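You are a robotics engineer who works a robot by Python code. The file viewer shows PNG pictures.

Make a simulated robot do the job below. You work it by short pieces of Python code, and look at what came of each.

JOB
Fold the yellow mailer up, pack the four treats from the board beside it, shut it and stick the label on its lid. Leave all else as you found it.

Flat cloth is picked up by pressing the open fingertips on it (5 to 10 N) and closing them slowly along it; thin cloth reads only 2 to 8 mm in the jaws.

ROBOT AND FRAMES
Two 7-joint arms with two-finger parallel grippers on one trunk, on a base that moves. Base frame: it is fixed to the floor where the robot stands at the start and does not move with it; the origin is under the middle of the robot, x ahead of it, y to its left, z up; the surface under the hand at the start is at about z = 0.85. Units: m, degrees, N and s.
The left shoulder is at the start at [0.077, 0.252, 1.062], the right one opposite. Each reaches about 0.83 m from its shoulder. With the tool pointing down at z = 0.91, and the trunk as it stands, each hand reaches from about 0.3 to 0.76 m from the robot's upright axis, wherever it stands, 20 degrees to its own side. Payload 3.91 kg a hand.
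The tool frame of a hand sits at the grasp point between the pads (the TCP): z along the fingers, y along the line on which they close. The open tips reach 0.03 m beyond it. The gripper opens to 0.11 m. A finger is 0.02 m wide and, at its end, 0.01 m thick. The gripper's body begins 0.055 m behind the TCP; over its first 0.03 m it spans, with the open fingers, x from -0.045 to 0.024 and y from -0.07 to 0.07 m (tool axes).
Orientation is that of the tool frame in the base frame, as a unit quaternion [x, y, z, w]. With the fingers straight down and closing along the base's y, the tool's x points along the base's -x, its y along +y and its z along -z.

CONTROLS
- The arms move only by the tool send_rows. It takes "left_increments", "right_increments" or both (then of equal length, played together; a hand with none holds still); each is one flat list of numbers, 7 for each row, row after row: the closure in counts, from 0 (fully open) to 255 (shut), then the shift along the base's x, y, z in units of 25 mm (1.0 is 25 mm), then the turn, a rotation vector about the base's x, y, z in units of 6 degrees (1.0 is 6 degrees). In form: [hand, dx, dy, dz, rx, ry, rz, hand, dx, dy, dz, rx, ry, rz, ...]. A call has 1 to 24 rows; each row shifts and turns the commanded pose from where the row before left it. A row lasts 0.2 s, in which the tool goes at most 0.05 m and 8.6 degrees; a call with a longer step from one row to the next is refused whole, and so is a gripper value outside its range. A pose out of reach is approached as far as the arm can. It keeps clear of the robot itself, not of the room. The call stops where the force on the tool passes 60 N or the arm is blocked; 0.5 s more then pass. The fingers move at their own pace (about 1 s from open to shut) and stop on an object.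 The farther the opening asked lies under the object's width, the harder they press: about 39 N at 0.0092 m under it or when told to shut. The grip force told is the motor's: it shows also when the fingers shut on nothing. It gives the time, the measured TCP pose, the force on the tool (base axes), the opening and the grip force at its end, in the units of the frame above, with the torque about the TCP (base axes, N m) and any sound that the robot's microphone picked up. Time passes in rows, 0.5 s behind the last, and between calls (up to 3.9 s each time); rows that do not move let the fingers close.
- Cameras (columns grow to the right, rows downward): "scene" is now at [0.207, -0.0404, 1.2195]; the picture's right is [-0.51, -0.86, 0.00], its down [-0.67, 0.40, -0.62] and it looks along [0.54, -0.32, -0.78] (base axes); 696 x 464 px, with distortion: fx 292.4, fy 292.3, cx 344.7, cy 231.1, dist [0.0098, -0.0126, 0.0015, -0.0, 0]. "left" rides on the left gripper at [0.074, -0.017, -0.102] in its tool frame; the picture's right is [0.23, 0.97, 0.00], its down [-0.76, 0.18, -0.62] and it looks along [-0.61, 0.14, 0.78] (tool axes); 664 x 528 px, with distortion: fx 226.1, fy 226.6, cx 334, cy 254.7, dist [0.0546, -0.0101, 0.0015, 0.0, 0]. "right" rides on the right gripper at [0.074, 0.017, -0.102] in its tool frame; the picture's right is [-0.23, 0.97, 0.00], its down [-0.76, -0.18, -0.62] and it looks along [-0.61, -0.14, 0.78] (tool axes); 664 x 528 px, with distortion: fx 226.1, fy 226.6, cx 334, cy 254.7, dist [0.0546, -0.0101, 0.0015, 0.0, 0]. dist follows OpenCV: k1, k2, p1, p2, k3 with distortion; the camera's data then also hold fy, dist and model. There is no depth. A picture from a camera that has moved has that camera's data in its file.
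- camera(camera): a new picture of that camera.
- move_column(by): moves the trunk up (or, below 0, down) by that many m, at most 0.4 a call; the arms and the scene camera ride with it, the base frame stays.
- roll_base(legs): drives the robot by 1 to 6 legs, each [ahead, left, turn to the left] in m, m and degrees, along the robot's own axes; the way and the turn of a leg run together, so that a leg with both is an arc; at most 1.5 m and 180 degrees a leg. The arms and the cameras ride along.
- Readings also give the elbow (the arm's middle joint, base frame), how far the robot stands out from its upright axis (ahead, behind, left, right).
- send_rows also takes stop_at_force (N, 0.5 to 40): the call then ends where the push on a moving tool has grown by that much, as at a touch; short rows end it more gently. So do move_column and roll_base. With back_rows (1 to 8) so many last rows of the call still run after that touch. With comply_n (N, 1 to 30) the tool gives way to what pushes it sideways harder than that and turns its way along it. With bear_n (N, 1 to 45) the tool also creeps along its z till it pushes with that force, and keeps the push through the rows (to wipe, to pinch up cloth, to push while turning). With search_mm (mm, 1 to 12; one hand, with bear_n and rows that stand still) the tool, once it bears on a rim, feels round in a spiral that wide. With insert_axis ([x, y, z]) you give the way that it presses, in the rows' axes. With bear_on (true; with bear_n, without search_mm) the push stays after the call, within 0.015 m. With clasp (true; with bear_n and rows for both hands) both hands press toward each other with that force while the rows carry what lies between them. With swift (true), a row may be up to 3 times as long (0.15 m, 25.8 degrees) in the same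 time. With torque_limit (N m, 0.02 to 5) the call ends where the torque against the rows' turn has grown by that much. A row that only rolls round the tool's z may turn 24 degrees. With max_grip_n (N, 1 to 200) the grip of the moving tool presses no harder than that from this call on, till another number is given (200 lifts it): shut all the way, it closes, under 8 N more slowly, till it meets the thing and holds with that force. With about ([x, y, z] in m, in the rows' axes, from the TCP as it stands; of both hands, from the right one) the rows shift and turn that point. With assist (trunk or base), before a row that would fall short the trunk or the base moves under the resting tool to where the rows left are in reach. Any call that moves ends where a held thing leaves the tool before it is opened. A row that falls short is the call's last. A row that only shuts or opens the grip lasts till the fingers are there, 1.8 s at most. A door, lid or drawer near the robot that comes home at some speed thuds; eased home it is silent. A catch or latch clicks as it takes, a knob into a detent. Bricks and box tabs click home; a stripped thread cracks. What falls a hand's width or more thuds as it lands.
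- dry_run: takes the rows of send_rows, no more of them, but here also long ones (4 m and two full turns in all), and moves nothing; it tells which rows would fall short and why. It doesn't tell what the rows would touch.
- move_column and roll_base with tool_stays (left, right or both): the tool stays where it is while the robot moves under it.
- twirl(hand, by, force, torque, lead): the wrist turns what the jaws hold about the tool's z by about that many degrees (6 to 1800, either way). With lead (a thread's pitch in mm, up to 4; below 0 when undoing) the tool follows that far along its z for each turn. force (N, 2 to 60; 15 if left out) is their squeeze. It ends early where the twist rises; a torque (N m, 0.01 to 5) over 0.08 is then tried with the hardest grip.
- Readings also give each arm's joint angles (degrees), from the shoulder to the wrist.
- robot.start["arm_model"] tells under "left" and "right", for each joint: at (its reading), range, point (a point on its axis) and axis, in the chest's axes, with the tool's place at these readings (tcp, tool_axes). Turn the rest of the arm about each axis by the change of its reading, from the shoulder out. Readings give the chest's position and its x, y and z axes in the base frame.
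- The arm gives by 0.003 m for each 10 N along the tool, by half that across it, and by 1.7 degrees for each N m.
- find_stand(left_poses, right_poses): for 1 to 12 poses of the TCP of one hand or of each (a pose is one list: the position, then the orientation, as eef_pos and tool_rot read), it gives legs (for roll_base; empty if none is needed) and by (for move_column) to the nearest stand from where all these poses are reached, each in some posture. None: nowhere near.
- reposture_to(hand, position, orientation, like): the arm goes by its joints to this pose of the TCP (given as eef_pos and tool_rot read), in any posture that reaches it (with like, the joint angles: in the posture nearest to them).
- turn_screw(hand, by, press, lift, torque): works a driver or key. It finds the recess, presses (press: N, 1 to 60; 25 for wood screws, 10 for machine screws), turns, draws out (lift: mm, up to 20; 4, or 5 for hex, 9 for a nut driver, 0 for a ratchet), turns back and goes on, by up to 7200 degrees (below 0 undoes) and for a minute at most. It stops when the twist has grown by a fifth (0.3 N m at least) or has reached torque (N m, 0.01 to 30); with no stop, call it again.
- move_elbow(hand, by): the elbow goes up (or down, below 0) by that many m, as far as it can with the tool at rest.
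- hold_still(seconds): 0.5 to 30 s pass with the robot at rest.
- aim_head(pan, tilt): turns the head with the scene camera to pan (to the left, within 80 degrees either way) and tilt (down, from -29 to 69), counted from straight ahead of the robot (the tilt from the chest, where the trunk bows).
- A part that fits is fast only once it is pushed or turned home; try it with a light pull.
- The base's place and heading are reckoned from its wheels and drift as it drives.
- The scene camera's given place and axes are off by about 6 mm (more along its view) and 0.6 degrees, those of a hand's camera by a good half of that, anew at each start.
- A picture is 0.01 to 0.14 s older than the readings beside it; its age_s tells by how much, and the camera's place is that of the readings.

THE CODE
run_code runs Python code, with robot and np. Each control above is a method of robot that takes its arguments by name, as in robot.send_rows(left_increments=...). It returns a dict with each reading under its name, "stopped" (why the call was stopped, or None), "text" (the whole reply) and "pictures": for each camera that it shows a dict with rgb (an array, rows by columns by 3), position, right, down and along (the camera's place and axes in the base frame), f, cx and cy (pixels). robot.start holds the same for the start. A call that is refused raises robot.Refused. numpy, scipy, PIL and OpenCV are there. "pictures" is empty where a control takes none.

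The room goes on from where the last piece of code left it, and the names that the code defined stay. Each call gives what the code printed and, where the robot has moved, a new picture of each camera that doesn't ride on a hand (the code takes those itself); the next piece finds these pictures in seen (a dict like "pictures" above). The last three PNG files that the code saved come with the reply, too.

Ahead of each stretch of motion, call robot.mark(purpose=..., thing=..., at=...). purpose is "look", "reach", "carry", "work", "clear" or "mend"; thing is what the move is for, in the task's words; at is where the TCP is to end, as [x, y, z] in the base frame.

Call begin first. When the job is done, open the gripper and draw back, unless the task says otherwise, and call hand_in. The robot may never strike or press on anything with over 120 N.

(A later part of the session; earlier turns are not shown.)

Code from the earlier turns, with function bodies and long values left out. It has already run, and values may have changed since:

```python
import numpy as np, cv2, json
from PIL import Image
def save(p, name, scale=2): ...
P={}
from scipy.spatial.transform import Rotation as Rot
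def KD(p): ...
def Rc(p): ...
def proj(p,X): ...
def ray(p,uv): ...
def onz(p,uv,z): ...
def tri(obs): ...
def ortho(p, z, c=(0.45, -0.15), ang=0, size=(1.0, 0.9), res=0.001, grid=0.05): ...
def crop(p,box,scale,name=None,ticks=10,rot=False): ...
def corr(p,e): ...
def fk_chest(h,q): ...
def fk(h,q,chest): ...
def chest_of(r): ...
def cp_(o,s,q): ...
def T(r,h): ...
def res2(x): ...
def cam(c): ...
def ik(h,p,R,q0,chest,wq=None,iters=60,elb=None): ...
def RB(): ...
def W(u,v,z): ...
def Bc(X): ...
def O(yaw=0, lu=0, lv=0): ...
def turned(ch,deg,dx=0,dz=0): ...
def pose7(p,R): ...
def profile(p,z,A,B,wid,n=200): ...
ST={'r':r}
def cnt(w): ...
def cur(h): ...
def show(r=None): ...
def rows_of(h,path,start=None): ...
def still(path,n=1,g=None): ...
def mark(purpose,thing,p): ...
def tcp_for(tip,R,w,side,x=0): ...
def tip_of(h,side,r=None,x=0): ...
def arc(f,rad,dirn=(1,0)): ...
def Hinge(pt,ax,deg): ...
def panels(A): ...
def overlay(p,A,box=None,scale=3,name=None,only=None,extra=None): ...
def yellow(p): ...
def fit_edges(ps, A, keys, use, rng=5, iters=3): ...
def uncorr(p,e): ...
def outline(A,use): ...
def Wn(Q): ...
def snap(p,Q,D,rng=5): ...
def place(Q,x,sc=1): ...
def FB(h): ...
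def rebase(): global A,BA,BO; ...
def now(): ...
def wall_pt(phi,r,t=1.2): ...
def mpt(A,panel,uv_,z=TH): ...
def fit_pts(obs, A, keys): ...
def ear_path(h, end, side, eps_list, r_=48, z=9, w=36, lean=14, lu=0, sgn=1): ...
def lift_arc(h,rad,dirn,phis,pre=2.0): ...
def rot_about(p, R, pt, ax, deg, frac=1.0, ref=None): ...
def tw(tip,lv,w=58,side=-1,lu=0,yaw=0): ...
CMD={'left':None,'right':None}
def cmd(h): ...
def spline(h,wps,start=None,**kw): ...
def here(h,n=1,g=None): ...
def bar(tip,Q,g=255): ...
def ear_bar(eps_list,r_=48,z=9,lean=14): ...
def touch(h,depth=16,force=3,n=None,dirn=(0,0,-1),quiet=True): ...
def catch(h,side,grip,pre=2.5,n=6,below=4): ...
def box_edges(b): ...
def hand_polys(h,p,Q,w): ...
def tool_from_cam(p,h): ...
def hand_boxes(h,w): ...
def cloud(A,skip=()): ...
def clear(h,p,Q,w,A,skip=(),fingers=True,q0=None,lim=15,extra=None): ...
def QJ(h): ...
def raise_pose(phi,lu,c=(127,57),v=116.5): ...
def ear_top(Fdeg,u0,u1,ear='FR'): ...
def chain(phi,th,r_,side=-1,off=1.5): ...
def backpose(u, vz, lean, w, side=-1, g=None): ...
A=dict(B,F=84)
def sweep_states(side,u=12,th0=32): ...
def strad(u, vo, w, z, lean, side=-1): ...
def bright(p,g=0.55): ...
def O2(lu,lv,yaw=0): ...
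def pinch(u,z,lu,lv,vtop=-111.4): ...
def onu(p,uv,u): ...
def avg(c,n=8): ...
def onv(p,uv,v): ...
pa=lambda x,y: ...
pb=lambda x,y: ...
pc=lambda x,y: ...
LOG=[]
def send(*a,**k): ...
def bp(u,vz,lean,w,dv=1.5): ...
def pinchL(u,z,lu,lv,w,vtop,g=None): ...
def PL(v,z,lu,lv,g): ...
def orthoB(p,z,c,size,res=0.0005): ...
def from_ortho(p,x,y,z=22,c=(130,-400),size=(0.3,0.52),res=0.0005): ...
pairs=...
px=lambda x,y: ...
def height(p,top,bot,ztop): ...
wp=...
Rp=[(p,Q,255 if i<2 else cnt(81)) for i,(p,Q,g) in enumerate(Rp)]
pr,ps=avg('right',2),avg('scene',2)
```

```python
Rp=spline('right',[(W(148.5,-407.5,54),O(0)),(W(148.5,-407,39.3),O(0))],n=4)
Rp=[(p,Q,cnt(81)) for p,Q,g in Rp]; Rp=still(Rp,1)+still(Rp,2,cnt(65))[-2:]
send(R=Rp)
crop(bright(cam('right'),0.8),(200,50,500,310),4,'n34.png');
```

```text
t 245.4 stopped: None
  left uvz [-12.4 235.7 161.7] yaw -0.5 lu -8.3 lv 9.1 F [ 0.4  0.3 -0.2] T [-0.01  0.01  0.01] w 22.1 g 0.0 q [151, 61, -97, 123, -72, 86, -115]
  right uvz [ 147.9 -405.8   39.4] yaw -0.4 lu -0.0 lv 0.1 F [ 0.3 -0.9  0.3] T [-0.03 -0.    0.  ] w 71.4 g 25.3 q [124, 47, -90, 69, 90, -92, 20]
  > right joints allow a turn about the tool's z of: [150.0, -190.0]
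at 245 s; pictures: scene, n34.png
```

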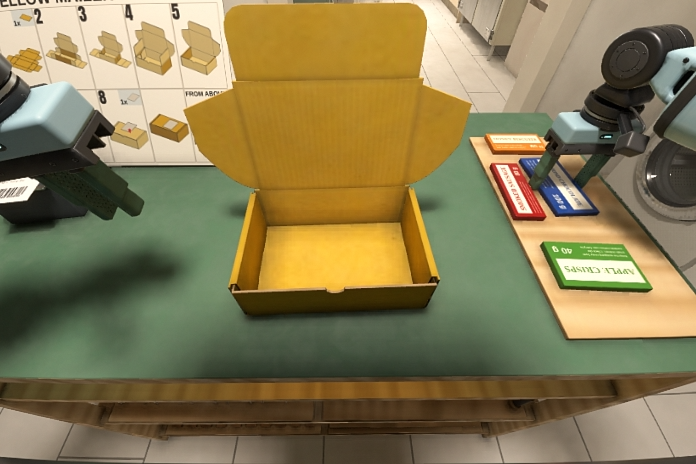

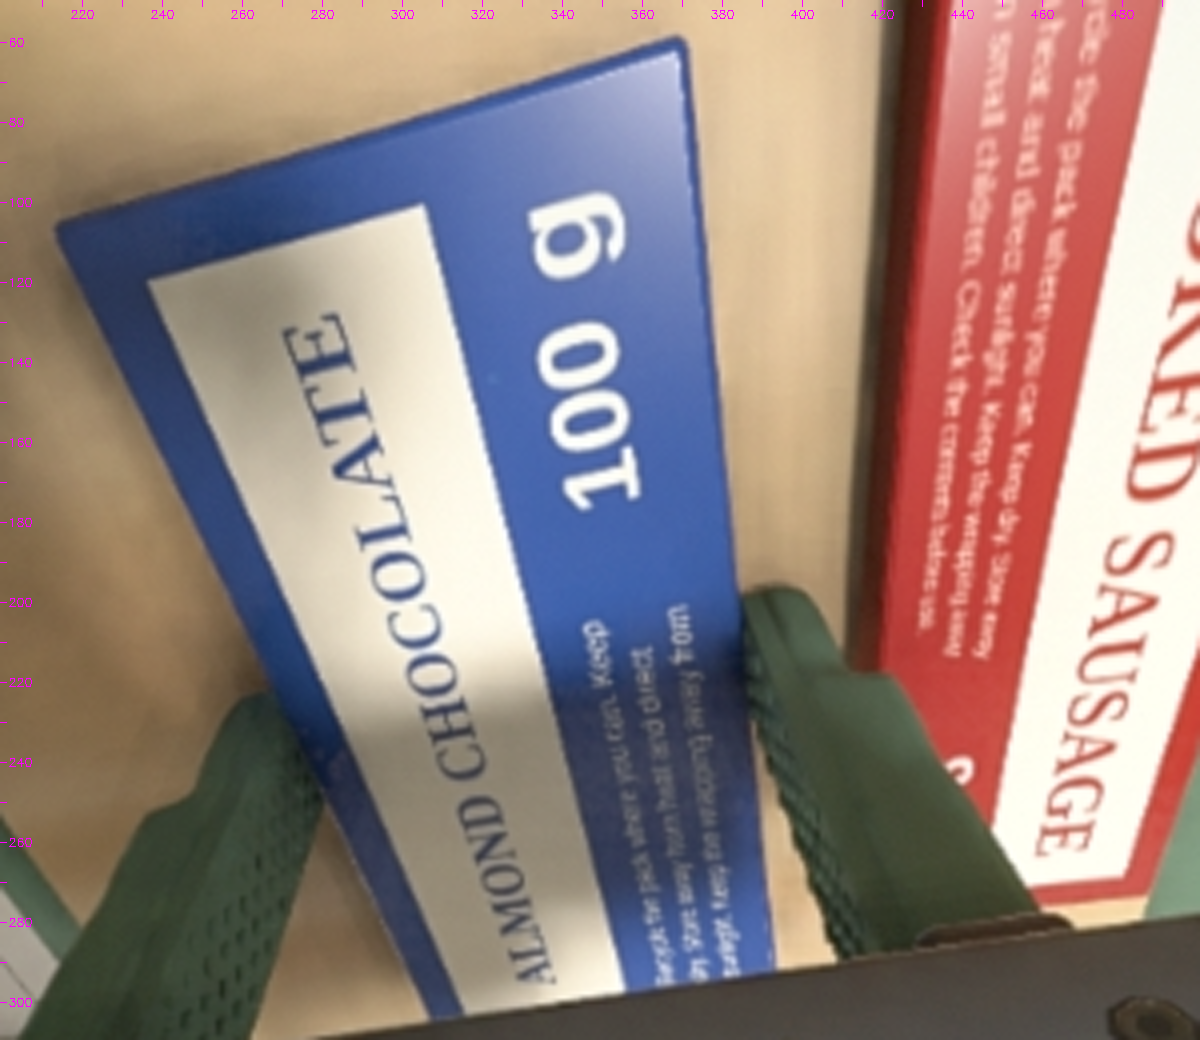

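```python
A=fit_edges([ps],dict(A,B=85),['du','dv','dyaw','B','F'],['tuck','wL','wR','F','oL','oR'],rng=4)
def chk(h,path,w,A,skip=('base',),lim=14,step=1):
    q=QJ(h); worst=[]
    for i,(p,Q,g) in enumerate(path):
        c,q=clear(h,p,Q,w if w is not None else 110*(1-g/255),A,skip=skip,q0=q,lim=lim)
        if c and i%step==0: worst.append((i,c[:2]))
    print(h,'close:',worst,'q_end',np.round(q).astype(int).tolist())
g=cnt(65); cu,cv_=A['du']-2,A['dv']
wp=[(W(146,-406,70),O(0),g),(W(90,-350,120),O(25)),(W(0,-220,138),O(62)),(W(cu,-60,135),O(88)),(W(cu,cv_-8,112),O(90)),(W(cu,cv_,80),O(90)),(W(cu,cv_,44),O(90))]
Rp=spline('right',wp,vmax=42,wmax=8)
chk('right',Rp,71,A); send(R=Rp,dry=True)
```

```text
{'du': -0.99, 'dv': 1.32, 'dyaw': -0.39, 'B': 83.31, 'F': 79.82} n 215 med 0.66
right close: [] q_end [125, 12, -89, 99, 93, -91, -5]
dry 19 rows: every row is in reach
at 245 s; pictures: scene
```

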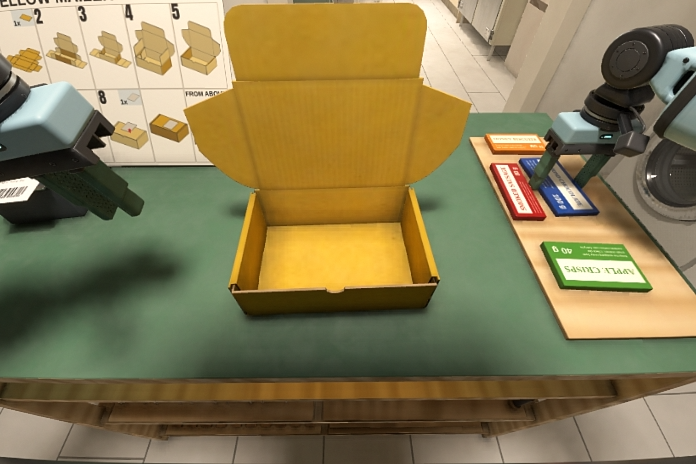

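```python
mark('carry','blue treat (chocolate) into the mailer',W(cu,cv_,34))
send(R=Rp)
pr=cam('right')
touch('right',depth=14,force=3,n=4,quiet=False)
overlay(bright(pr,0.8),A,(0,0,664,340),2,'n35.png',only=['base','F','sR','sL','B']);
```

```text
t 249.6 stopped: None
  left uvz [-12.4 235.7 161.7] yaw -0.5 lu -8.3 lv 9.1 F [-0.2  0.3  0.2] T [ 0.02 -0.02  0.02] w 22.1 g 0.1 q [151, 61, -97, 123, -72, 86, -115]
  right uvz [-4.1  2.4 44.7] yaw 90.1 lu -0.0 lv -0.0 F [-0.3 -1.  -2.2] T [-0.    0.03  0.  ] w 71.4 g 25.8 q [125, 12, -89, 99, 93, -91, -5]
  > right joints allow a turn about the tool's z of: [180.0, -160.0]
t 251.1 stopped: stopped in row 4 (right hand): the force on the tool changed by as much as was asked; the commanded pose now lies on the row's line, as far along as the tool got
  left uvz [-12.4 235.7 161.7] yaw -0.5 lu -8.3 lv 9.1 F [-0.1  0.4  0.9] T [-0.01  0.06  0.01] w 22.1 g 0.0 q [151, 61, -97, 123, -72, 86, -115]
  right uvz [-2.8  2.5 35.4] yaw 90.1 lu -0.2 lv -0.0 F [ 0.7 -0.5 -1. ] T [-0.   -0.05 -0.02] w 71.4 g 25.7 q [124, 12, -90, 99, 92, -90, -5]
  > right joints allow a turn about the tool's z of: [180.0, -160.0]
  > stopped in row 4 (right hand): the force on the tool changed by as much as was asked; the commanded pose now lies on the row's line, as far along as the tool got
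touch right [-2.8  2.5 35.4] [ 0.7 -0.5 -1. ] stopped in row 4 (
at 251 s; pictures: scene, n35.png
```

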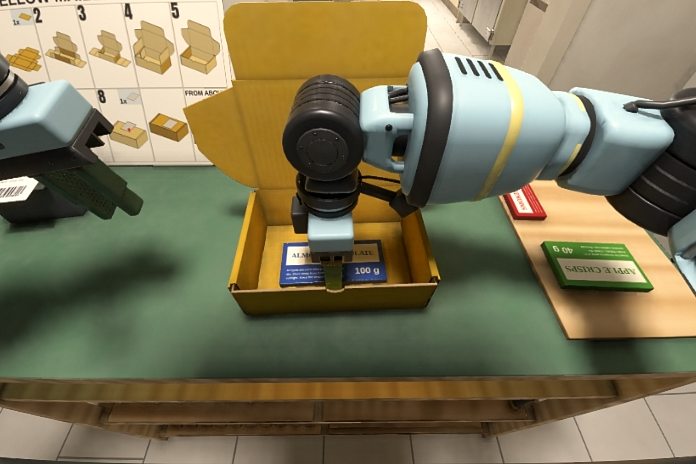

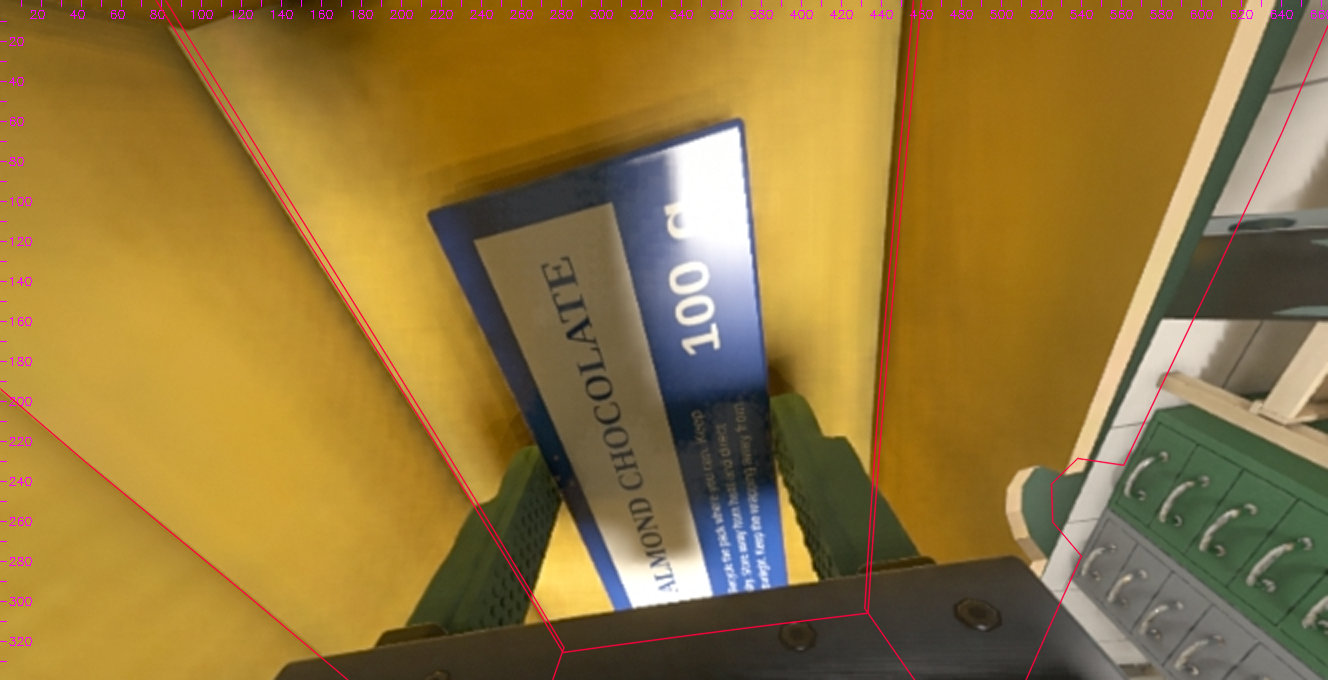

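```python
p,Q=cur('right'); g=cnt(88)
wp=[(W(-3,2,70),O(90),g),(W(-8,-20,118),O(90)),(W(-15,-110,130),O(88)),(W(-24,-300,110),O(86)),(W(-24.5,-370,82),O(85)),(W(-24.5,-373.5,64),O(84.7))]
Rp=[(p,Q,g)]+spline('right',wp,vmax=42)
mark('reach','green treat (apple crisps)',W(-24.5,-373.5,38))
send(R=Rp); CMD['right']=None
pr=cam('right')
Image.fromarray(orthoB(pr,19,(-25,-375),(0.24,0.18),0.00025)).save('n36.png')
```

```text
t 254.8 stopped: None
  left uvz [-12.3 235.8 161.7] yaw -0.5 lu -8.3 lv 9.1 F [-0.1  0.3  0. ] T [ 0.    0.   -0.02] w 22.1 g 0.0 q [151, 61, -97, 123, -72, 86, -115]
  right uvz [ -23.9 -372.9   62.9] yaw 85.0 lu 0.3 lv -0.1 F [-0.1  0.5  0.2] T [ 0.   -0.01  0.01] w 88.4 g 0.2 q [123, 72, -82, 116, 94, -97, -42]
  > right joints allow a turn about the tool's z of: [210.0, -130.0]
at 255 s; pictures: scene, n36.png
```

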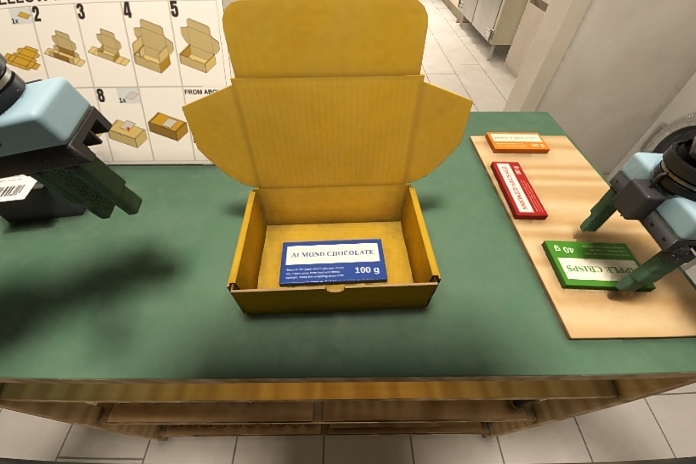

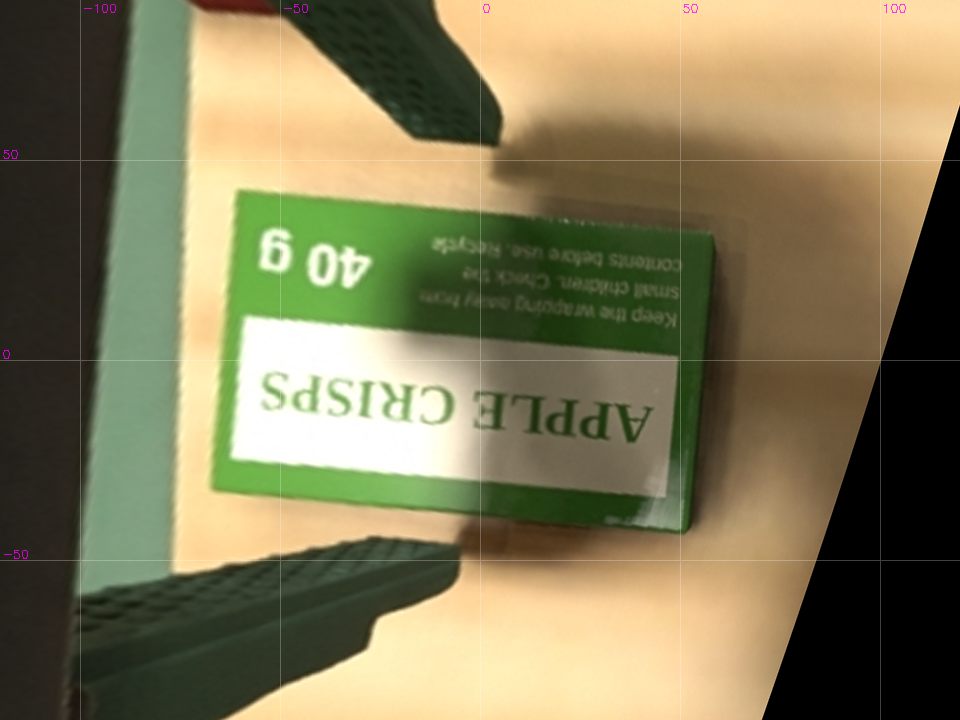

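```python
def pick(u,v,yaw,wopen,wclose,z=38.8):
    Rp=spline('right',[(W(u,v,52),O(yaw)),(W(u,v,z),O(yaw))],n=4)
    Rp=[(p,Q,cnt(wopen)) for p,Q,g in Rp]; Rp=still(Rp,1)+still(Rp,2,cnt(wclose))[-2:]
    r=send(R=Rp); return r['right_grasp_force']>8
ok=pick(-25.4,-370.5,84.9,88,69.5)
if ok:
    g=cnt(69.5)
    wp=[(W(-25,-368,72),O(85),g),(W(-20,-290,122),O(86)),(W(-8,-150,135),O(88)),(W(cu,-40,130),O(90)),(W(cu,cv_-4,105),O(90)),(W(cu,cv_,80),O(90)),(W(cu,cv_,51),O(90))]
    Rp=spline('right',wp,vmax=42)
    mark('carry','green treat (apple crisps) into the mailer',W(cu,cv_,45))
    send(R=Rp,quiet=True); print(ST['r']['right_grip_width'],ST['r']['stopped'])
    touch('right',depth=12,force=3,n=4)
Image.fromarray(cv2.resize(bright(cam('right'),0.8)['rgb'][:340],None,fx=1.5,fy=1.5,interpolation=cv2.INTER_CUBIC)).save('n37.png')
```

```text
t 256.6 stopped: None
  left uvz [-12.6 235.8 161.8] yaw -0.5 lu -8.3 lv 9.1 F [ 0.2 -0.3  0. ] T [ 0.04 -0.02 -0.01] w 22.1 g 0.1 q [151, 61, -97, 123, -72, 86, -115]
  right uvz [ -27.4 -372.9   36.9] yaw 85.0 lu -0.0 lv -0.0 F [-1.9 -0.4  3.8] T [0.02 0.06 0.01] w 73.8 g 18.7 q [120, 72, -83, 117, 91, -94, -42]
  > right joints allow a turn about the tool's z of: [210.0, -130.0]
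0.0737 None
touch right [-2.4  0.6 43.6] [-0.3  0.9  1.3] stopped in row 4 (
at 261 s; pictures: scene, n37.png
```

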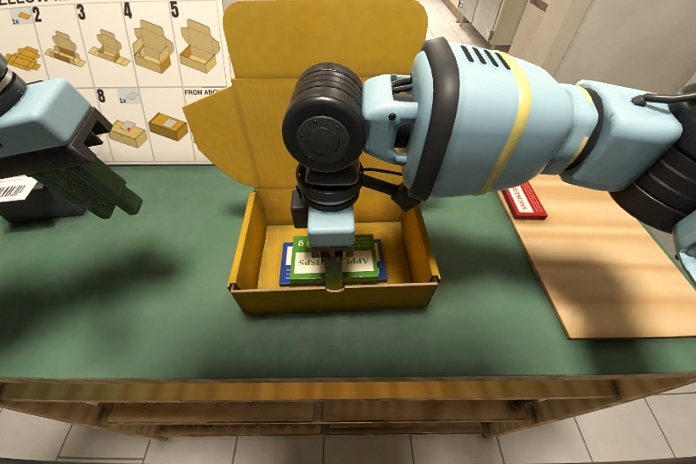

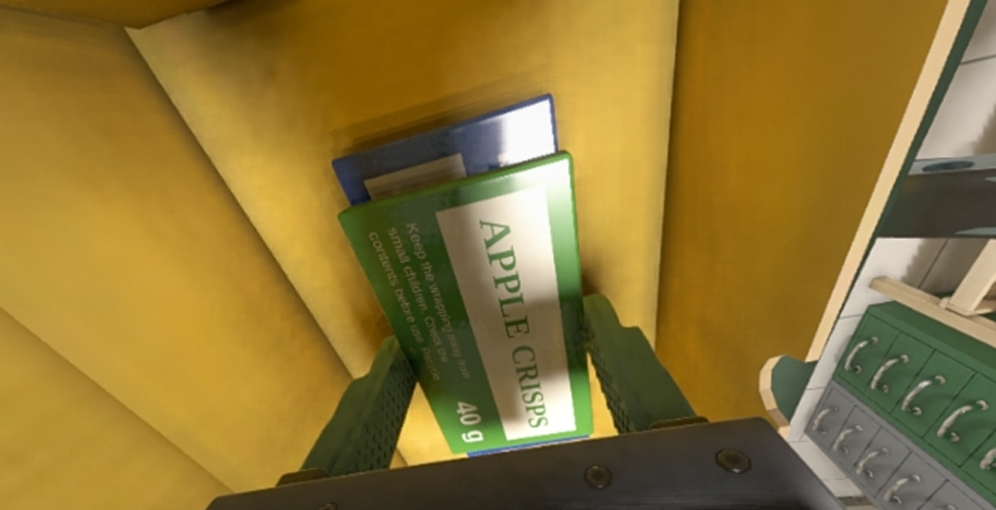

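```python
p,Q=cur('right'); g=cnt(88); g2=cnt(68)
wp=[(W(-3,1,75),O(90),g),(W(-8,-20,120),O(86)),(W(-12,-120,132),O(66),g2),(W(20,-260,122),O(35)),(W(120,-322,90),O(2)),(W(137.7,-325,65),O(-3.9))]
Rp=[(p,Q,g)]+spline('right',wp,vmax=42,wmax=8)
chk('right',Rp[3:],None,A)
mark('reach','red treat (sausage)',W(137.7,-325,38))
send(R=Rp); CMD['right']=None
pr=cam('right')
Image.fromarray(orthoB(pr,18.5,(138,-325),(0.2,0.2),0.00025)).save('n38.png')
```

```text
right close: [] q_end [127, 44, -90, 78, 93, -94, 36]
t 265.7 stopped: None
  left uvz [-12.3 235.9 162.1] yaw -0.5 lu -8.3 lv 9.1 F [0.  0.5 0.3] T [ 0.01  0.03 -0.02] w 22.1 g 0.1 q [152, 61, -96, 122, -72, 87, -115]
  right uvz [ 137.3 -324.4   63.7] yaw -3.8 lu 0.5 lv 0.1 F [-0.4  0.6  0.2] T [ 0.02 -0.   -0.02] w 68.0 g 0.2 q [128, 43, -91, 78, 94, -94, 36]
  > right joints allow a turn about the tool's z of: [130.0, -200.0]
at 266 s; pictures: scene, n38.png
```

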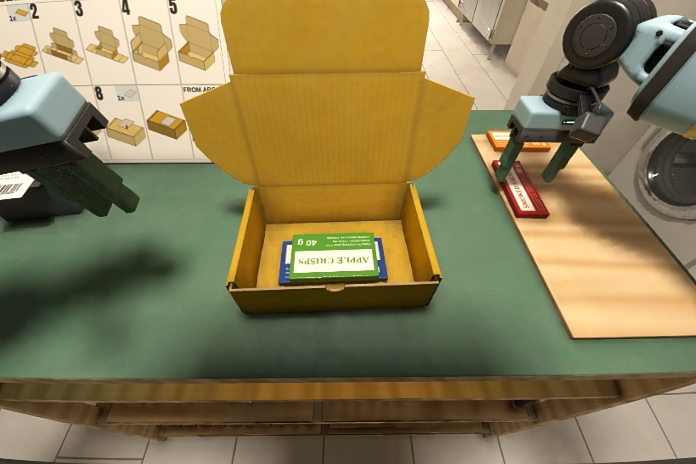

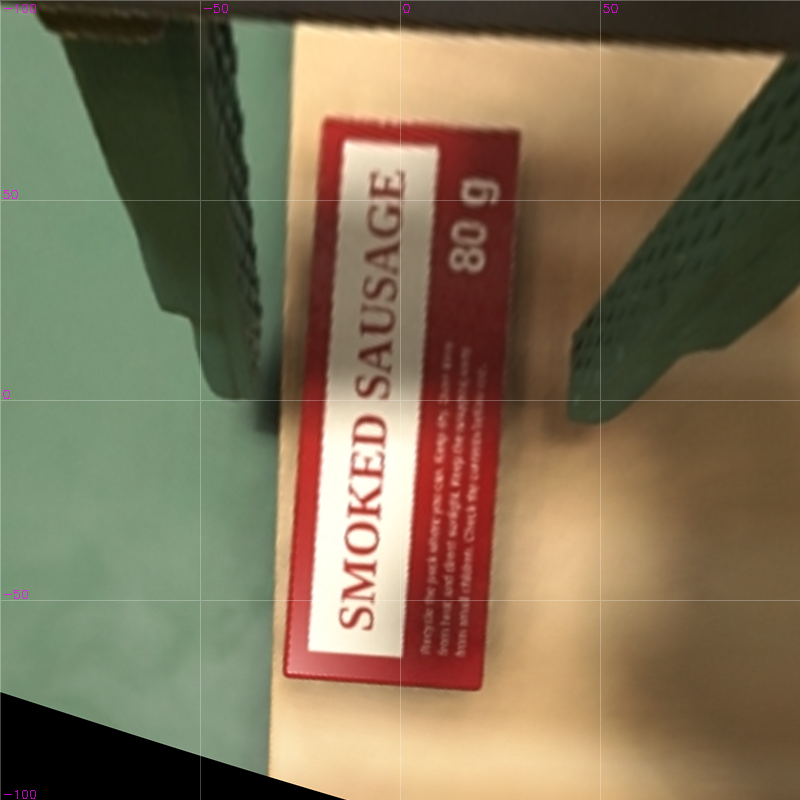

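```python
ok=pick(137,-325.5,-4.1,68,43,z=39.8)
if ok:
    g=cnt(43)
    wp=[(W(135,-325,72),O(-3),g),(W(85,-320,120),O(24)),(W(0,-215,138),O(60)),(W(cu,-60,135),O(87)),(W(cu,cv_-6,112),O(90)),(W(cu,cv_,88),O(90)),(W(cu,cv_,65),O(90))]
    Rp=spline('right',wp,vmax=42,wmax=8)
    mark('carry','red treat (sausage) into the mailer',W(cu,cv_,58))
    send(R=Rp,quiet=True); print(ST['r']['right_grip_width'],ST['r']['stopped'])
    touch('right',depth=13,force=3,n=4)
Image.fromarray(cv2.resize(bright(cam('right'),0.8)['rgb'][:340],None,fx=1.5,fy=1.5,interpolation=cv2.INTER_CUBIC)).save('n39.png')
```

```text
t 267.4 stopped: None
  left uvz [-12.4 235.7 161.7] yaw -0.5 lu -8.3 lv 9.1 F [-0.6  0.2 -0.1] T [ 0.    0.02 -0.01] w 22.1 g 0.0 q [152, 61, -96, 122, -72, 87, -115]
  right uvz [ 137.5 -326.1   40.9] yaw -4.3 lu -0.1 lv 0.1 F [ 0.1 -0.2  0. ] T [ 0.03 -0.01  0.02] w 49.1 g 23.6 q [126, 44, -91, 79, 92, -92, 37]
  > right joints allow a turn about the tool's z of: [130.0, -200.0]
0.0428 stopped in row 12 (right hand): the held thing left the tool; the commanded pose is now the measured one
touch right [   6.9 -222.6  122.7] [0.6 0.6 0.1] NO TOUCH
at 271 s; pictures: scene, n39.png
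```

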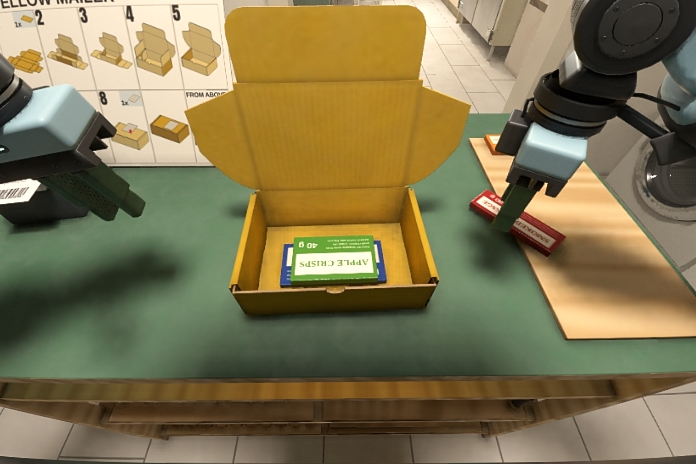

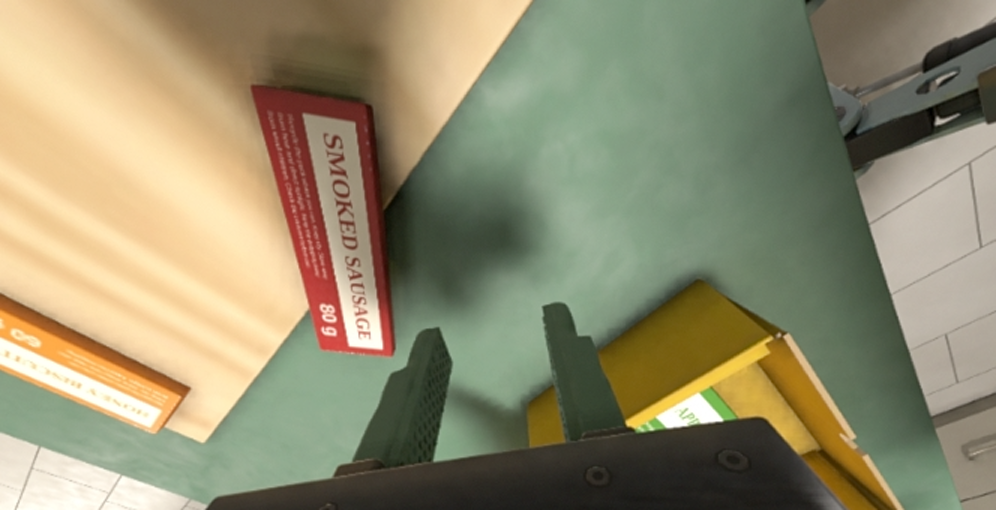

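```python
print([l for t in LOG[-3:] for l in t.split('\n') if 'heard' in l or 'stopped' in l])
pr,ps=avg('right',3),avg('scene',3)
crop(bright(pr,0.8),(150,45,290,250),6,'n40_r.png'); crop(bright(ps,0.8),(460,180,580,265),10,'n40_s.png');
```

```text
['stopped in row 12 (right hand): the held thing left the tool; the commanded pose is now the measured one']
at 271 s; pictures: n40_r.png, n40_s.png
```

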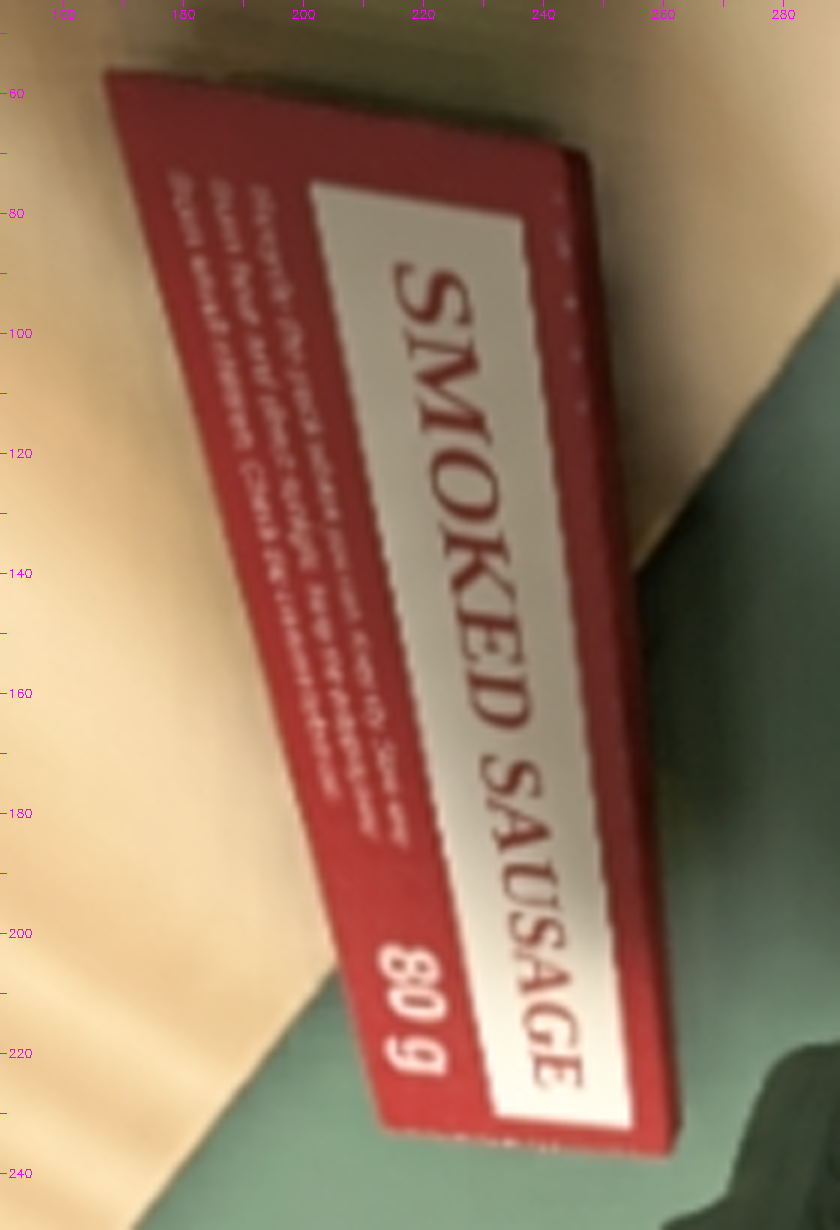

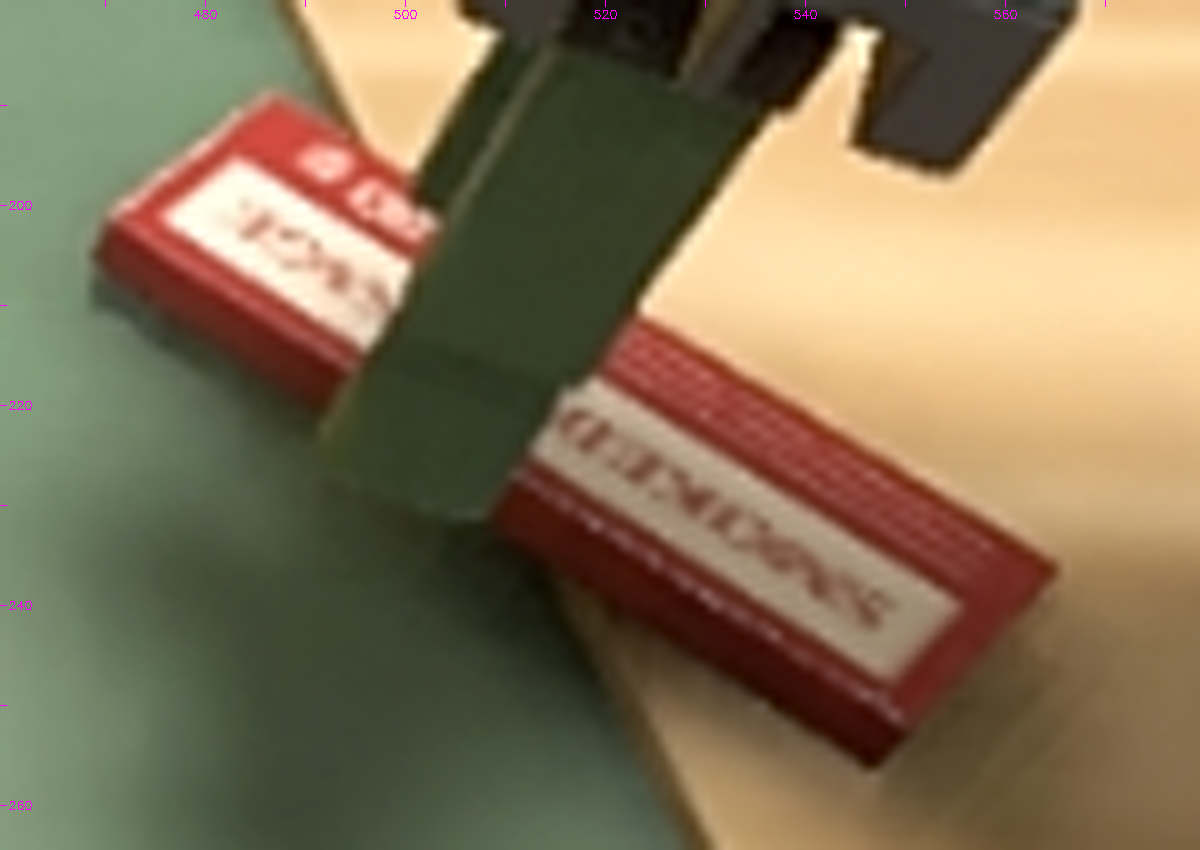

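```python
a=lambda x,y:(150+x/6-.5,45+y/6-.5); b=lambda x,y:(460+x/10-.5,180+y/10-.5)
pts={}
for k,(x,y) in dict(c1=(a(103,70),b(1062,568)),c2=(a(562,146),b(906,722)),c3=(a(667,1157),b(108,214)),c4=(a(383,1133),b(277,90)),l1=(a(310,182),b(963,606)),l2=(a(523,218),b(893,681)),l3=(a(632,1127),b(160,214)),l4=(a(496,1115),b(242,160))).items():
    X,res=tri([(pr,x),(ps,y)]); pts[k]=Bc(X); print(k,np.round(Bc(X),1),np.round(res*1000,1))
C=np.round(Bc(onz(pr,[a(103,70),a(562,146),a(667,1157),a(383,1133)],0.85+0.0185)),1); print(C,C.mean(0))
d=(C[2]+C[3]-C[0]-C[1]); print('yaw',np.degrees(np.arctan2(d[1],d[0])),np.linalg.norm(C[0]-C[1]),np.linalg.norm(C[2]-C[3]),np.linalg.norm(d)/2)
Image.fromarray(orthoB(pr,18.5,(80,-300),(0.24,0.24),0.0003)).save('n41.png')
```

```text
c1 [  25.  -357.8   18.7] [1. 1.]
c2 [  -4.4 -318.4   20.2] [0.2 0.2]
c3 [ 106.9 -235.5   18.5] [0.4 0.4]
c4 [ 134.5 -273.7   20.9] [0.7 0.7]
l1 [  17.9 -337.8   19.6] [1.3 1.3]
l2 [   3.3 -318.8   21.2] [1.2 1.2]
l3 [ 105.  -243.5   19.8] [0.2 0.2]
l4 [ 117.9 -261.7   20.4] [0.8 0.8]
[[  26.  -357.3   18.5]
 [  -3.8 -318.7   18.5]
 [ 107.4 -235.3   18.5]
 [ 137.6 -273.6   18.5]] [  66.8   -296.225   18.5  ]
yaw 36.86989764584401 48.76474136094645 48.77427600692808 139.25
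at 271 s; pictures: n41.png
```

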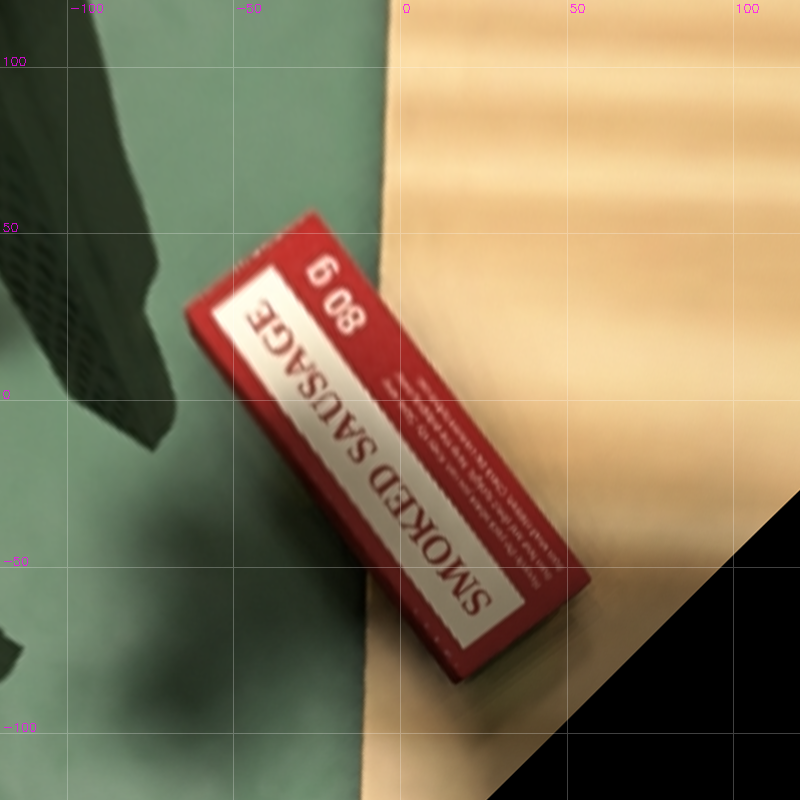

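```python
CMD['right']=None
wp=[(W(45,-272,95),O(44),cnt(70)),(W(66.5,-296.2,68),O(36.8)),(W(66.5,-296.2,44),O(36.8))]
Rp=spline('right',wp,n=7)
mark('mend','red treat (sausage): grip it again',W(66.5,-296.2,37))
send(R=Rp,quiet=True); CMD['right']=None; print(np.round(Bc(cur('right')[0]),1))
pr=cam('right')
touch('right',depth=10,force=2.5,n=4)
send(R=here('right',2,cnt(41)))
pr2=cam('right')
Image.fromarray(np.hstack([orthoB(pr,19.5,(66.5,-296.2),(0.16,0.16),0.00025),cv2.resize(bright(pr2,0.8)['rgb'][90:330,200:440],(640,640),interpolation=cv2.INTER_CUBIC)])).save('n42.png')
```

```text
[  67.7 -296.    42.9]
touch right [  66.9 -298.2   38.4] [ 0.2  0.6 -0.2] stopped in row 4 (
t 275.9 stopped: None
  left uvz [-12.  236.1 161.9] yaw -0.5 lu -8.3 lv 9.1 F [1.  0.2 0.2] T [-0.01  0.01 -0.02] w 22.1 g 0.2 q [150, 61, -97, 123, -73, 86, -115]
  right uvz [  66.9 -298.2   38.6] yaw 37.0 lu 0.2 lv 0.1 F [-0.4  0.1 -1.1] T [0.03 0.   0.02] w 49.3 g 34.1 q [123, 51, -88, 99, 91, -92, 9]
  > right joints allow a turn about the tool's z of: [160.0, -180.0]
at 276 s; pictures: scene, n42.png
```

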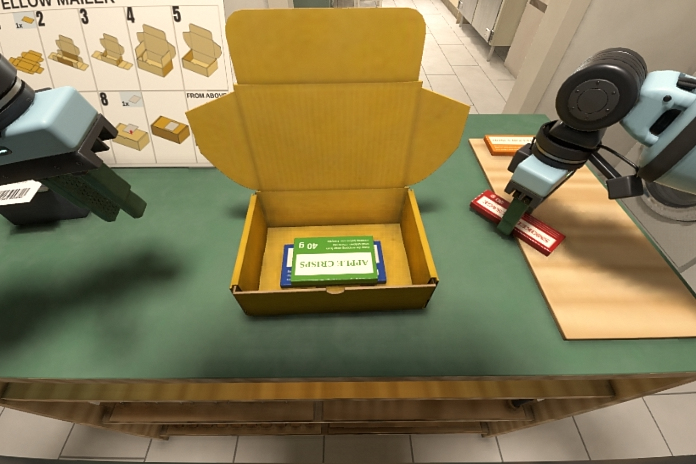

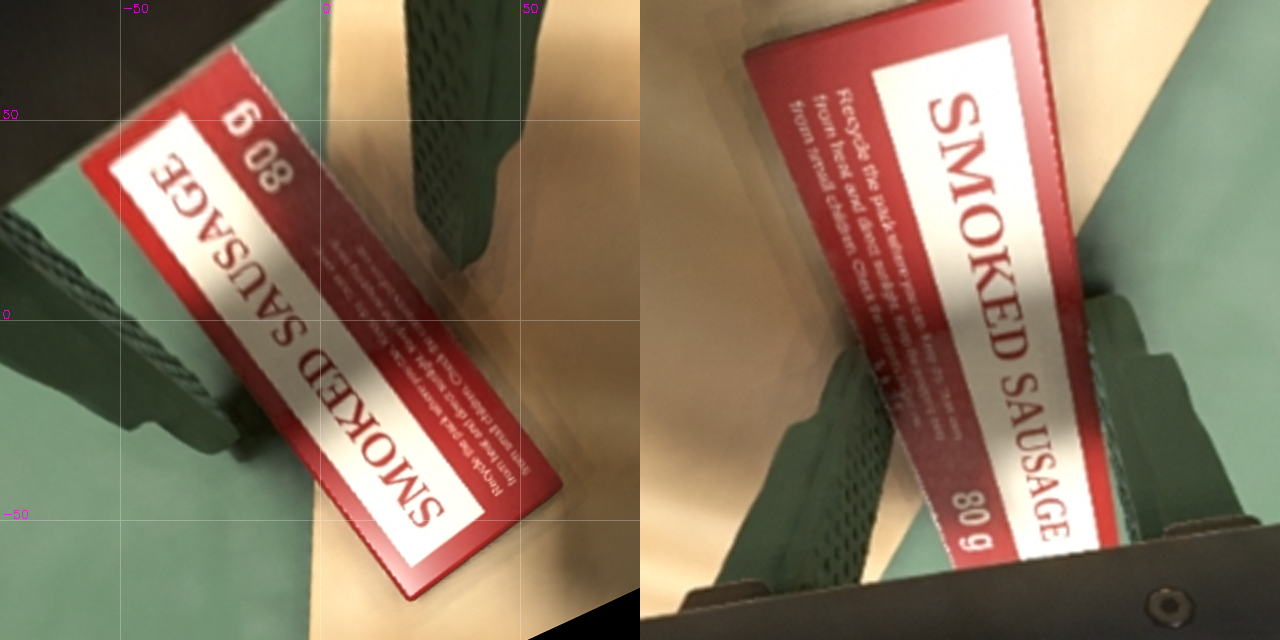

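```python
g=cnt(41)
wp=[(W(62,-294,70),O(39),g),(W(25,-260,118),O(56)),(W(-2,-190,130),O(72)),(W(cu,-60,128),O(88)),(W(cu,cv_-6,108),O(90)),(W(cu,cv_,86),O(90)),(W(cu,cv_,64),O(90))]
Rp=spline('right',wp,vmax=31,wmax=6)
mark('carry','red treat (sausage) into the mailer',W(cu,cv_,57))
r=send(R=Rp,quiet=True); print(r['right_grip_width'],r['right_grasp_force'],r['stopped'])
pr=cam('right')
if not r['stopped']: touch('right',depth=13,force=3,n=4)
Image.fromarray(cv2.resize(bright(pr,0.8)['rgb'][:340],None,fx=1.5,fy=1.5,interpolation=cv2.INTER_CUBIC)).save('n43.png')
```

```text
0.0493 35.0 None
touch right [-3.3  1.2 55.8] [0.6 1.4 1.4] stopped in row 4 (
at 281 s; pictures: scene, n43.png
```

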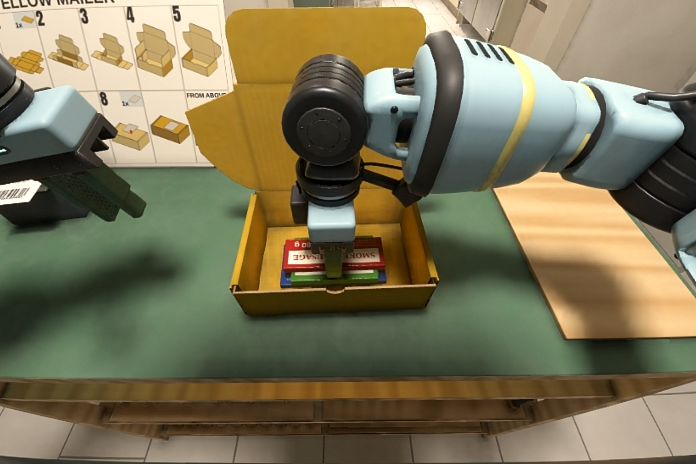

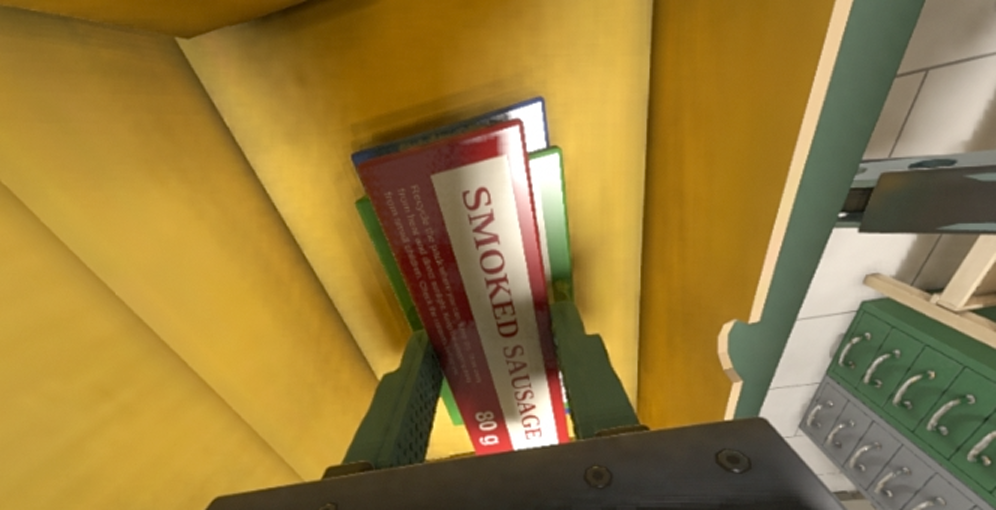

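```python
p,Q=cur('right'); g=cnt(64); g2=cnt(80)
wp=[(W(-3,1,82),O(90),g),(W(-8,-20,120),O(90)),(W(-12,-120,130),O(89),g2),(W(20,-270,125),O(88)),(W(130,-370,110),O(87))]
Rp=[(p,Q,g)]+spline('right',wp,vmax=42)
mark('reach','orange treat (biscuits)',W(276,-383,38))
send(R=Rp,quiet=True); CMD['right']=None
P['s12']=avg('scene',3); P['r12']=cam('right')
r=robot.roll_base(legs=[[0,0,15]],tool_stays='right'); ST['r']=r; CMD['left']=CMD['right']=None; show()
ps=avg('scene',3); pr=cam('right')
Image.fromarray(np.hstack([orthoB(P['s12'],19,(200,-380),(0.25,0.3)),orthoB(ps,19,(200,-380),(0.25,0.3)),orthoB(pr,19,(200,-380),(0.25,0.3))])).save('n44.png')
overlay(ps,A,None,2,'n44b.png');
```

```text
t 287.5 stopped: None
  left uvz [-85.3 342.8 161.4] yaw 14.4 lu -10.3 lv 6.7 F [0.5 0.4 0.4] T [ 0.03 -0.01 -0.02] w 22.1 g 0.0 q [150, 61, -98, 123, -73, 85, -115]
  right uvz [ 131.8 -371.5  110.3] yaw 86.9 lu -0.3 lv 0.2 F [-0.4  0.4  0.7] T [-0.01  0.01 -0.01] w 79.9 g 0.2 q [123, 73, -77, 91, 90, -104, -56]
at 288 s; pictures: scene, n44.png, n44b.png
```

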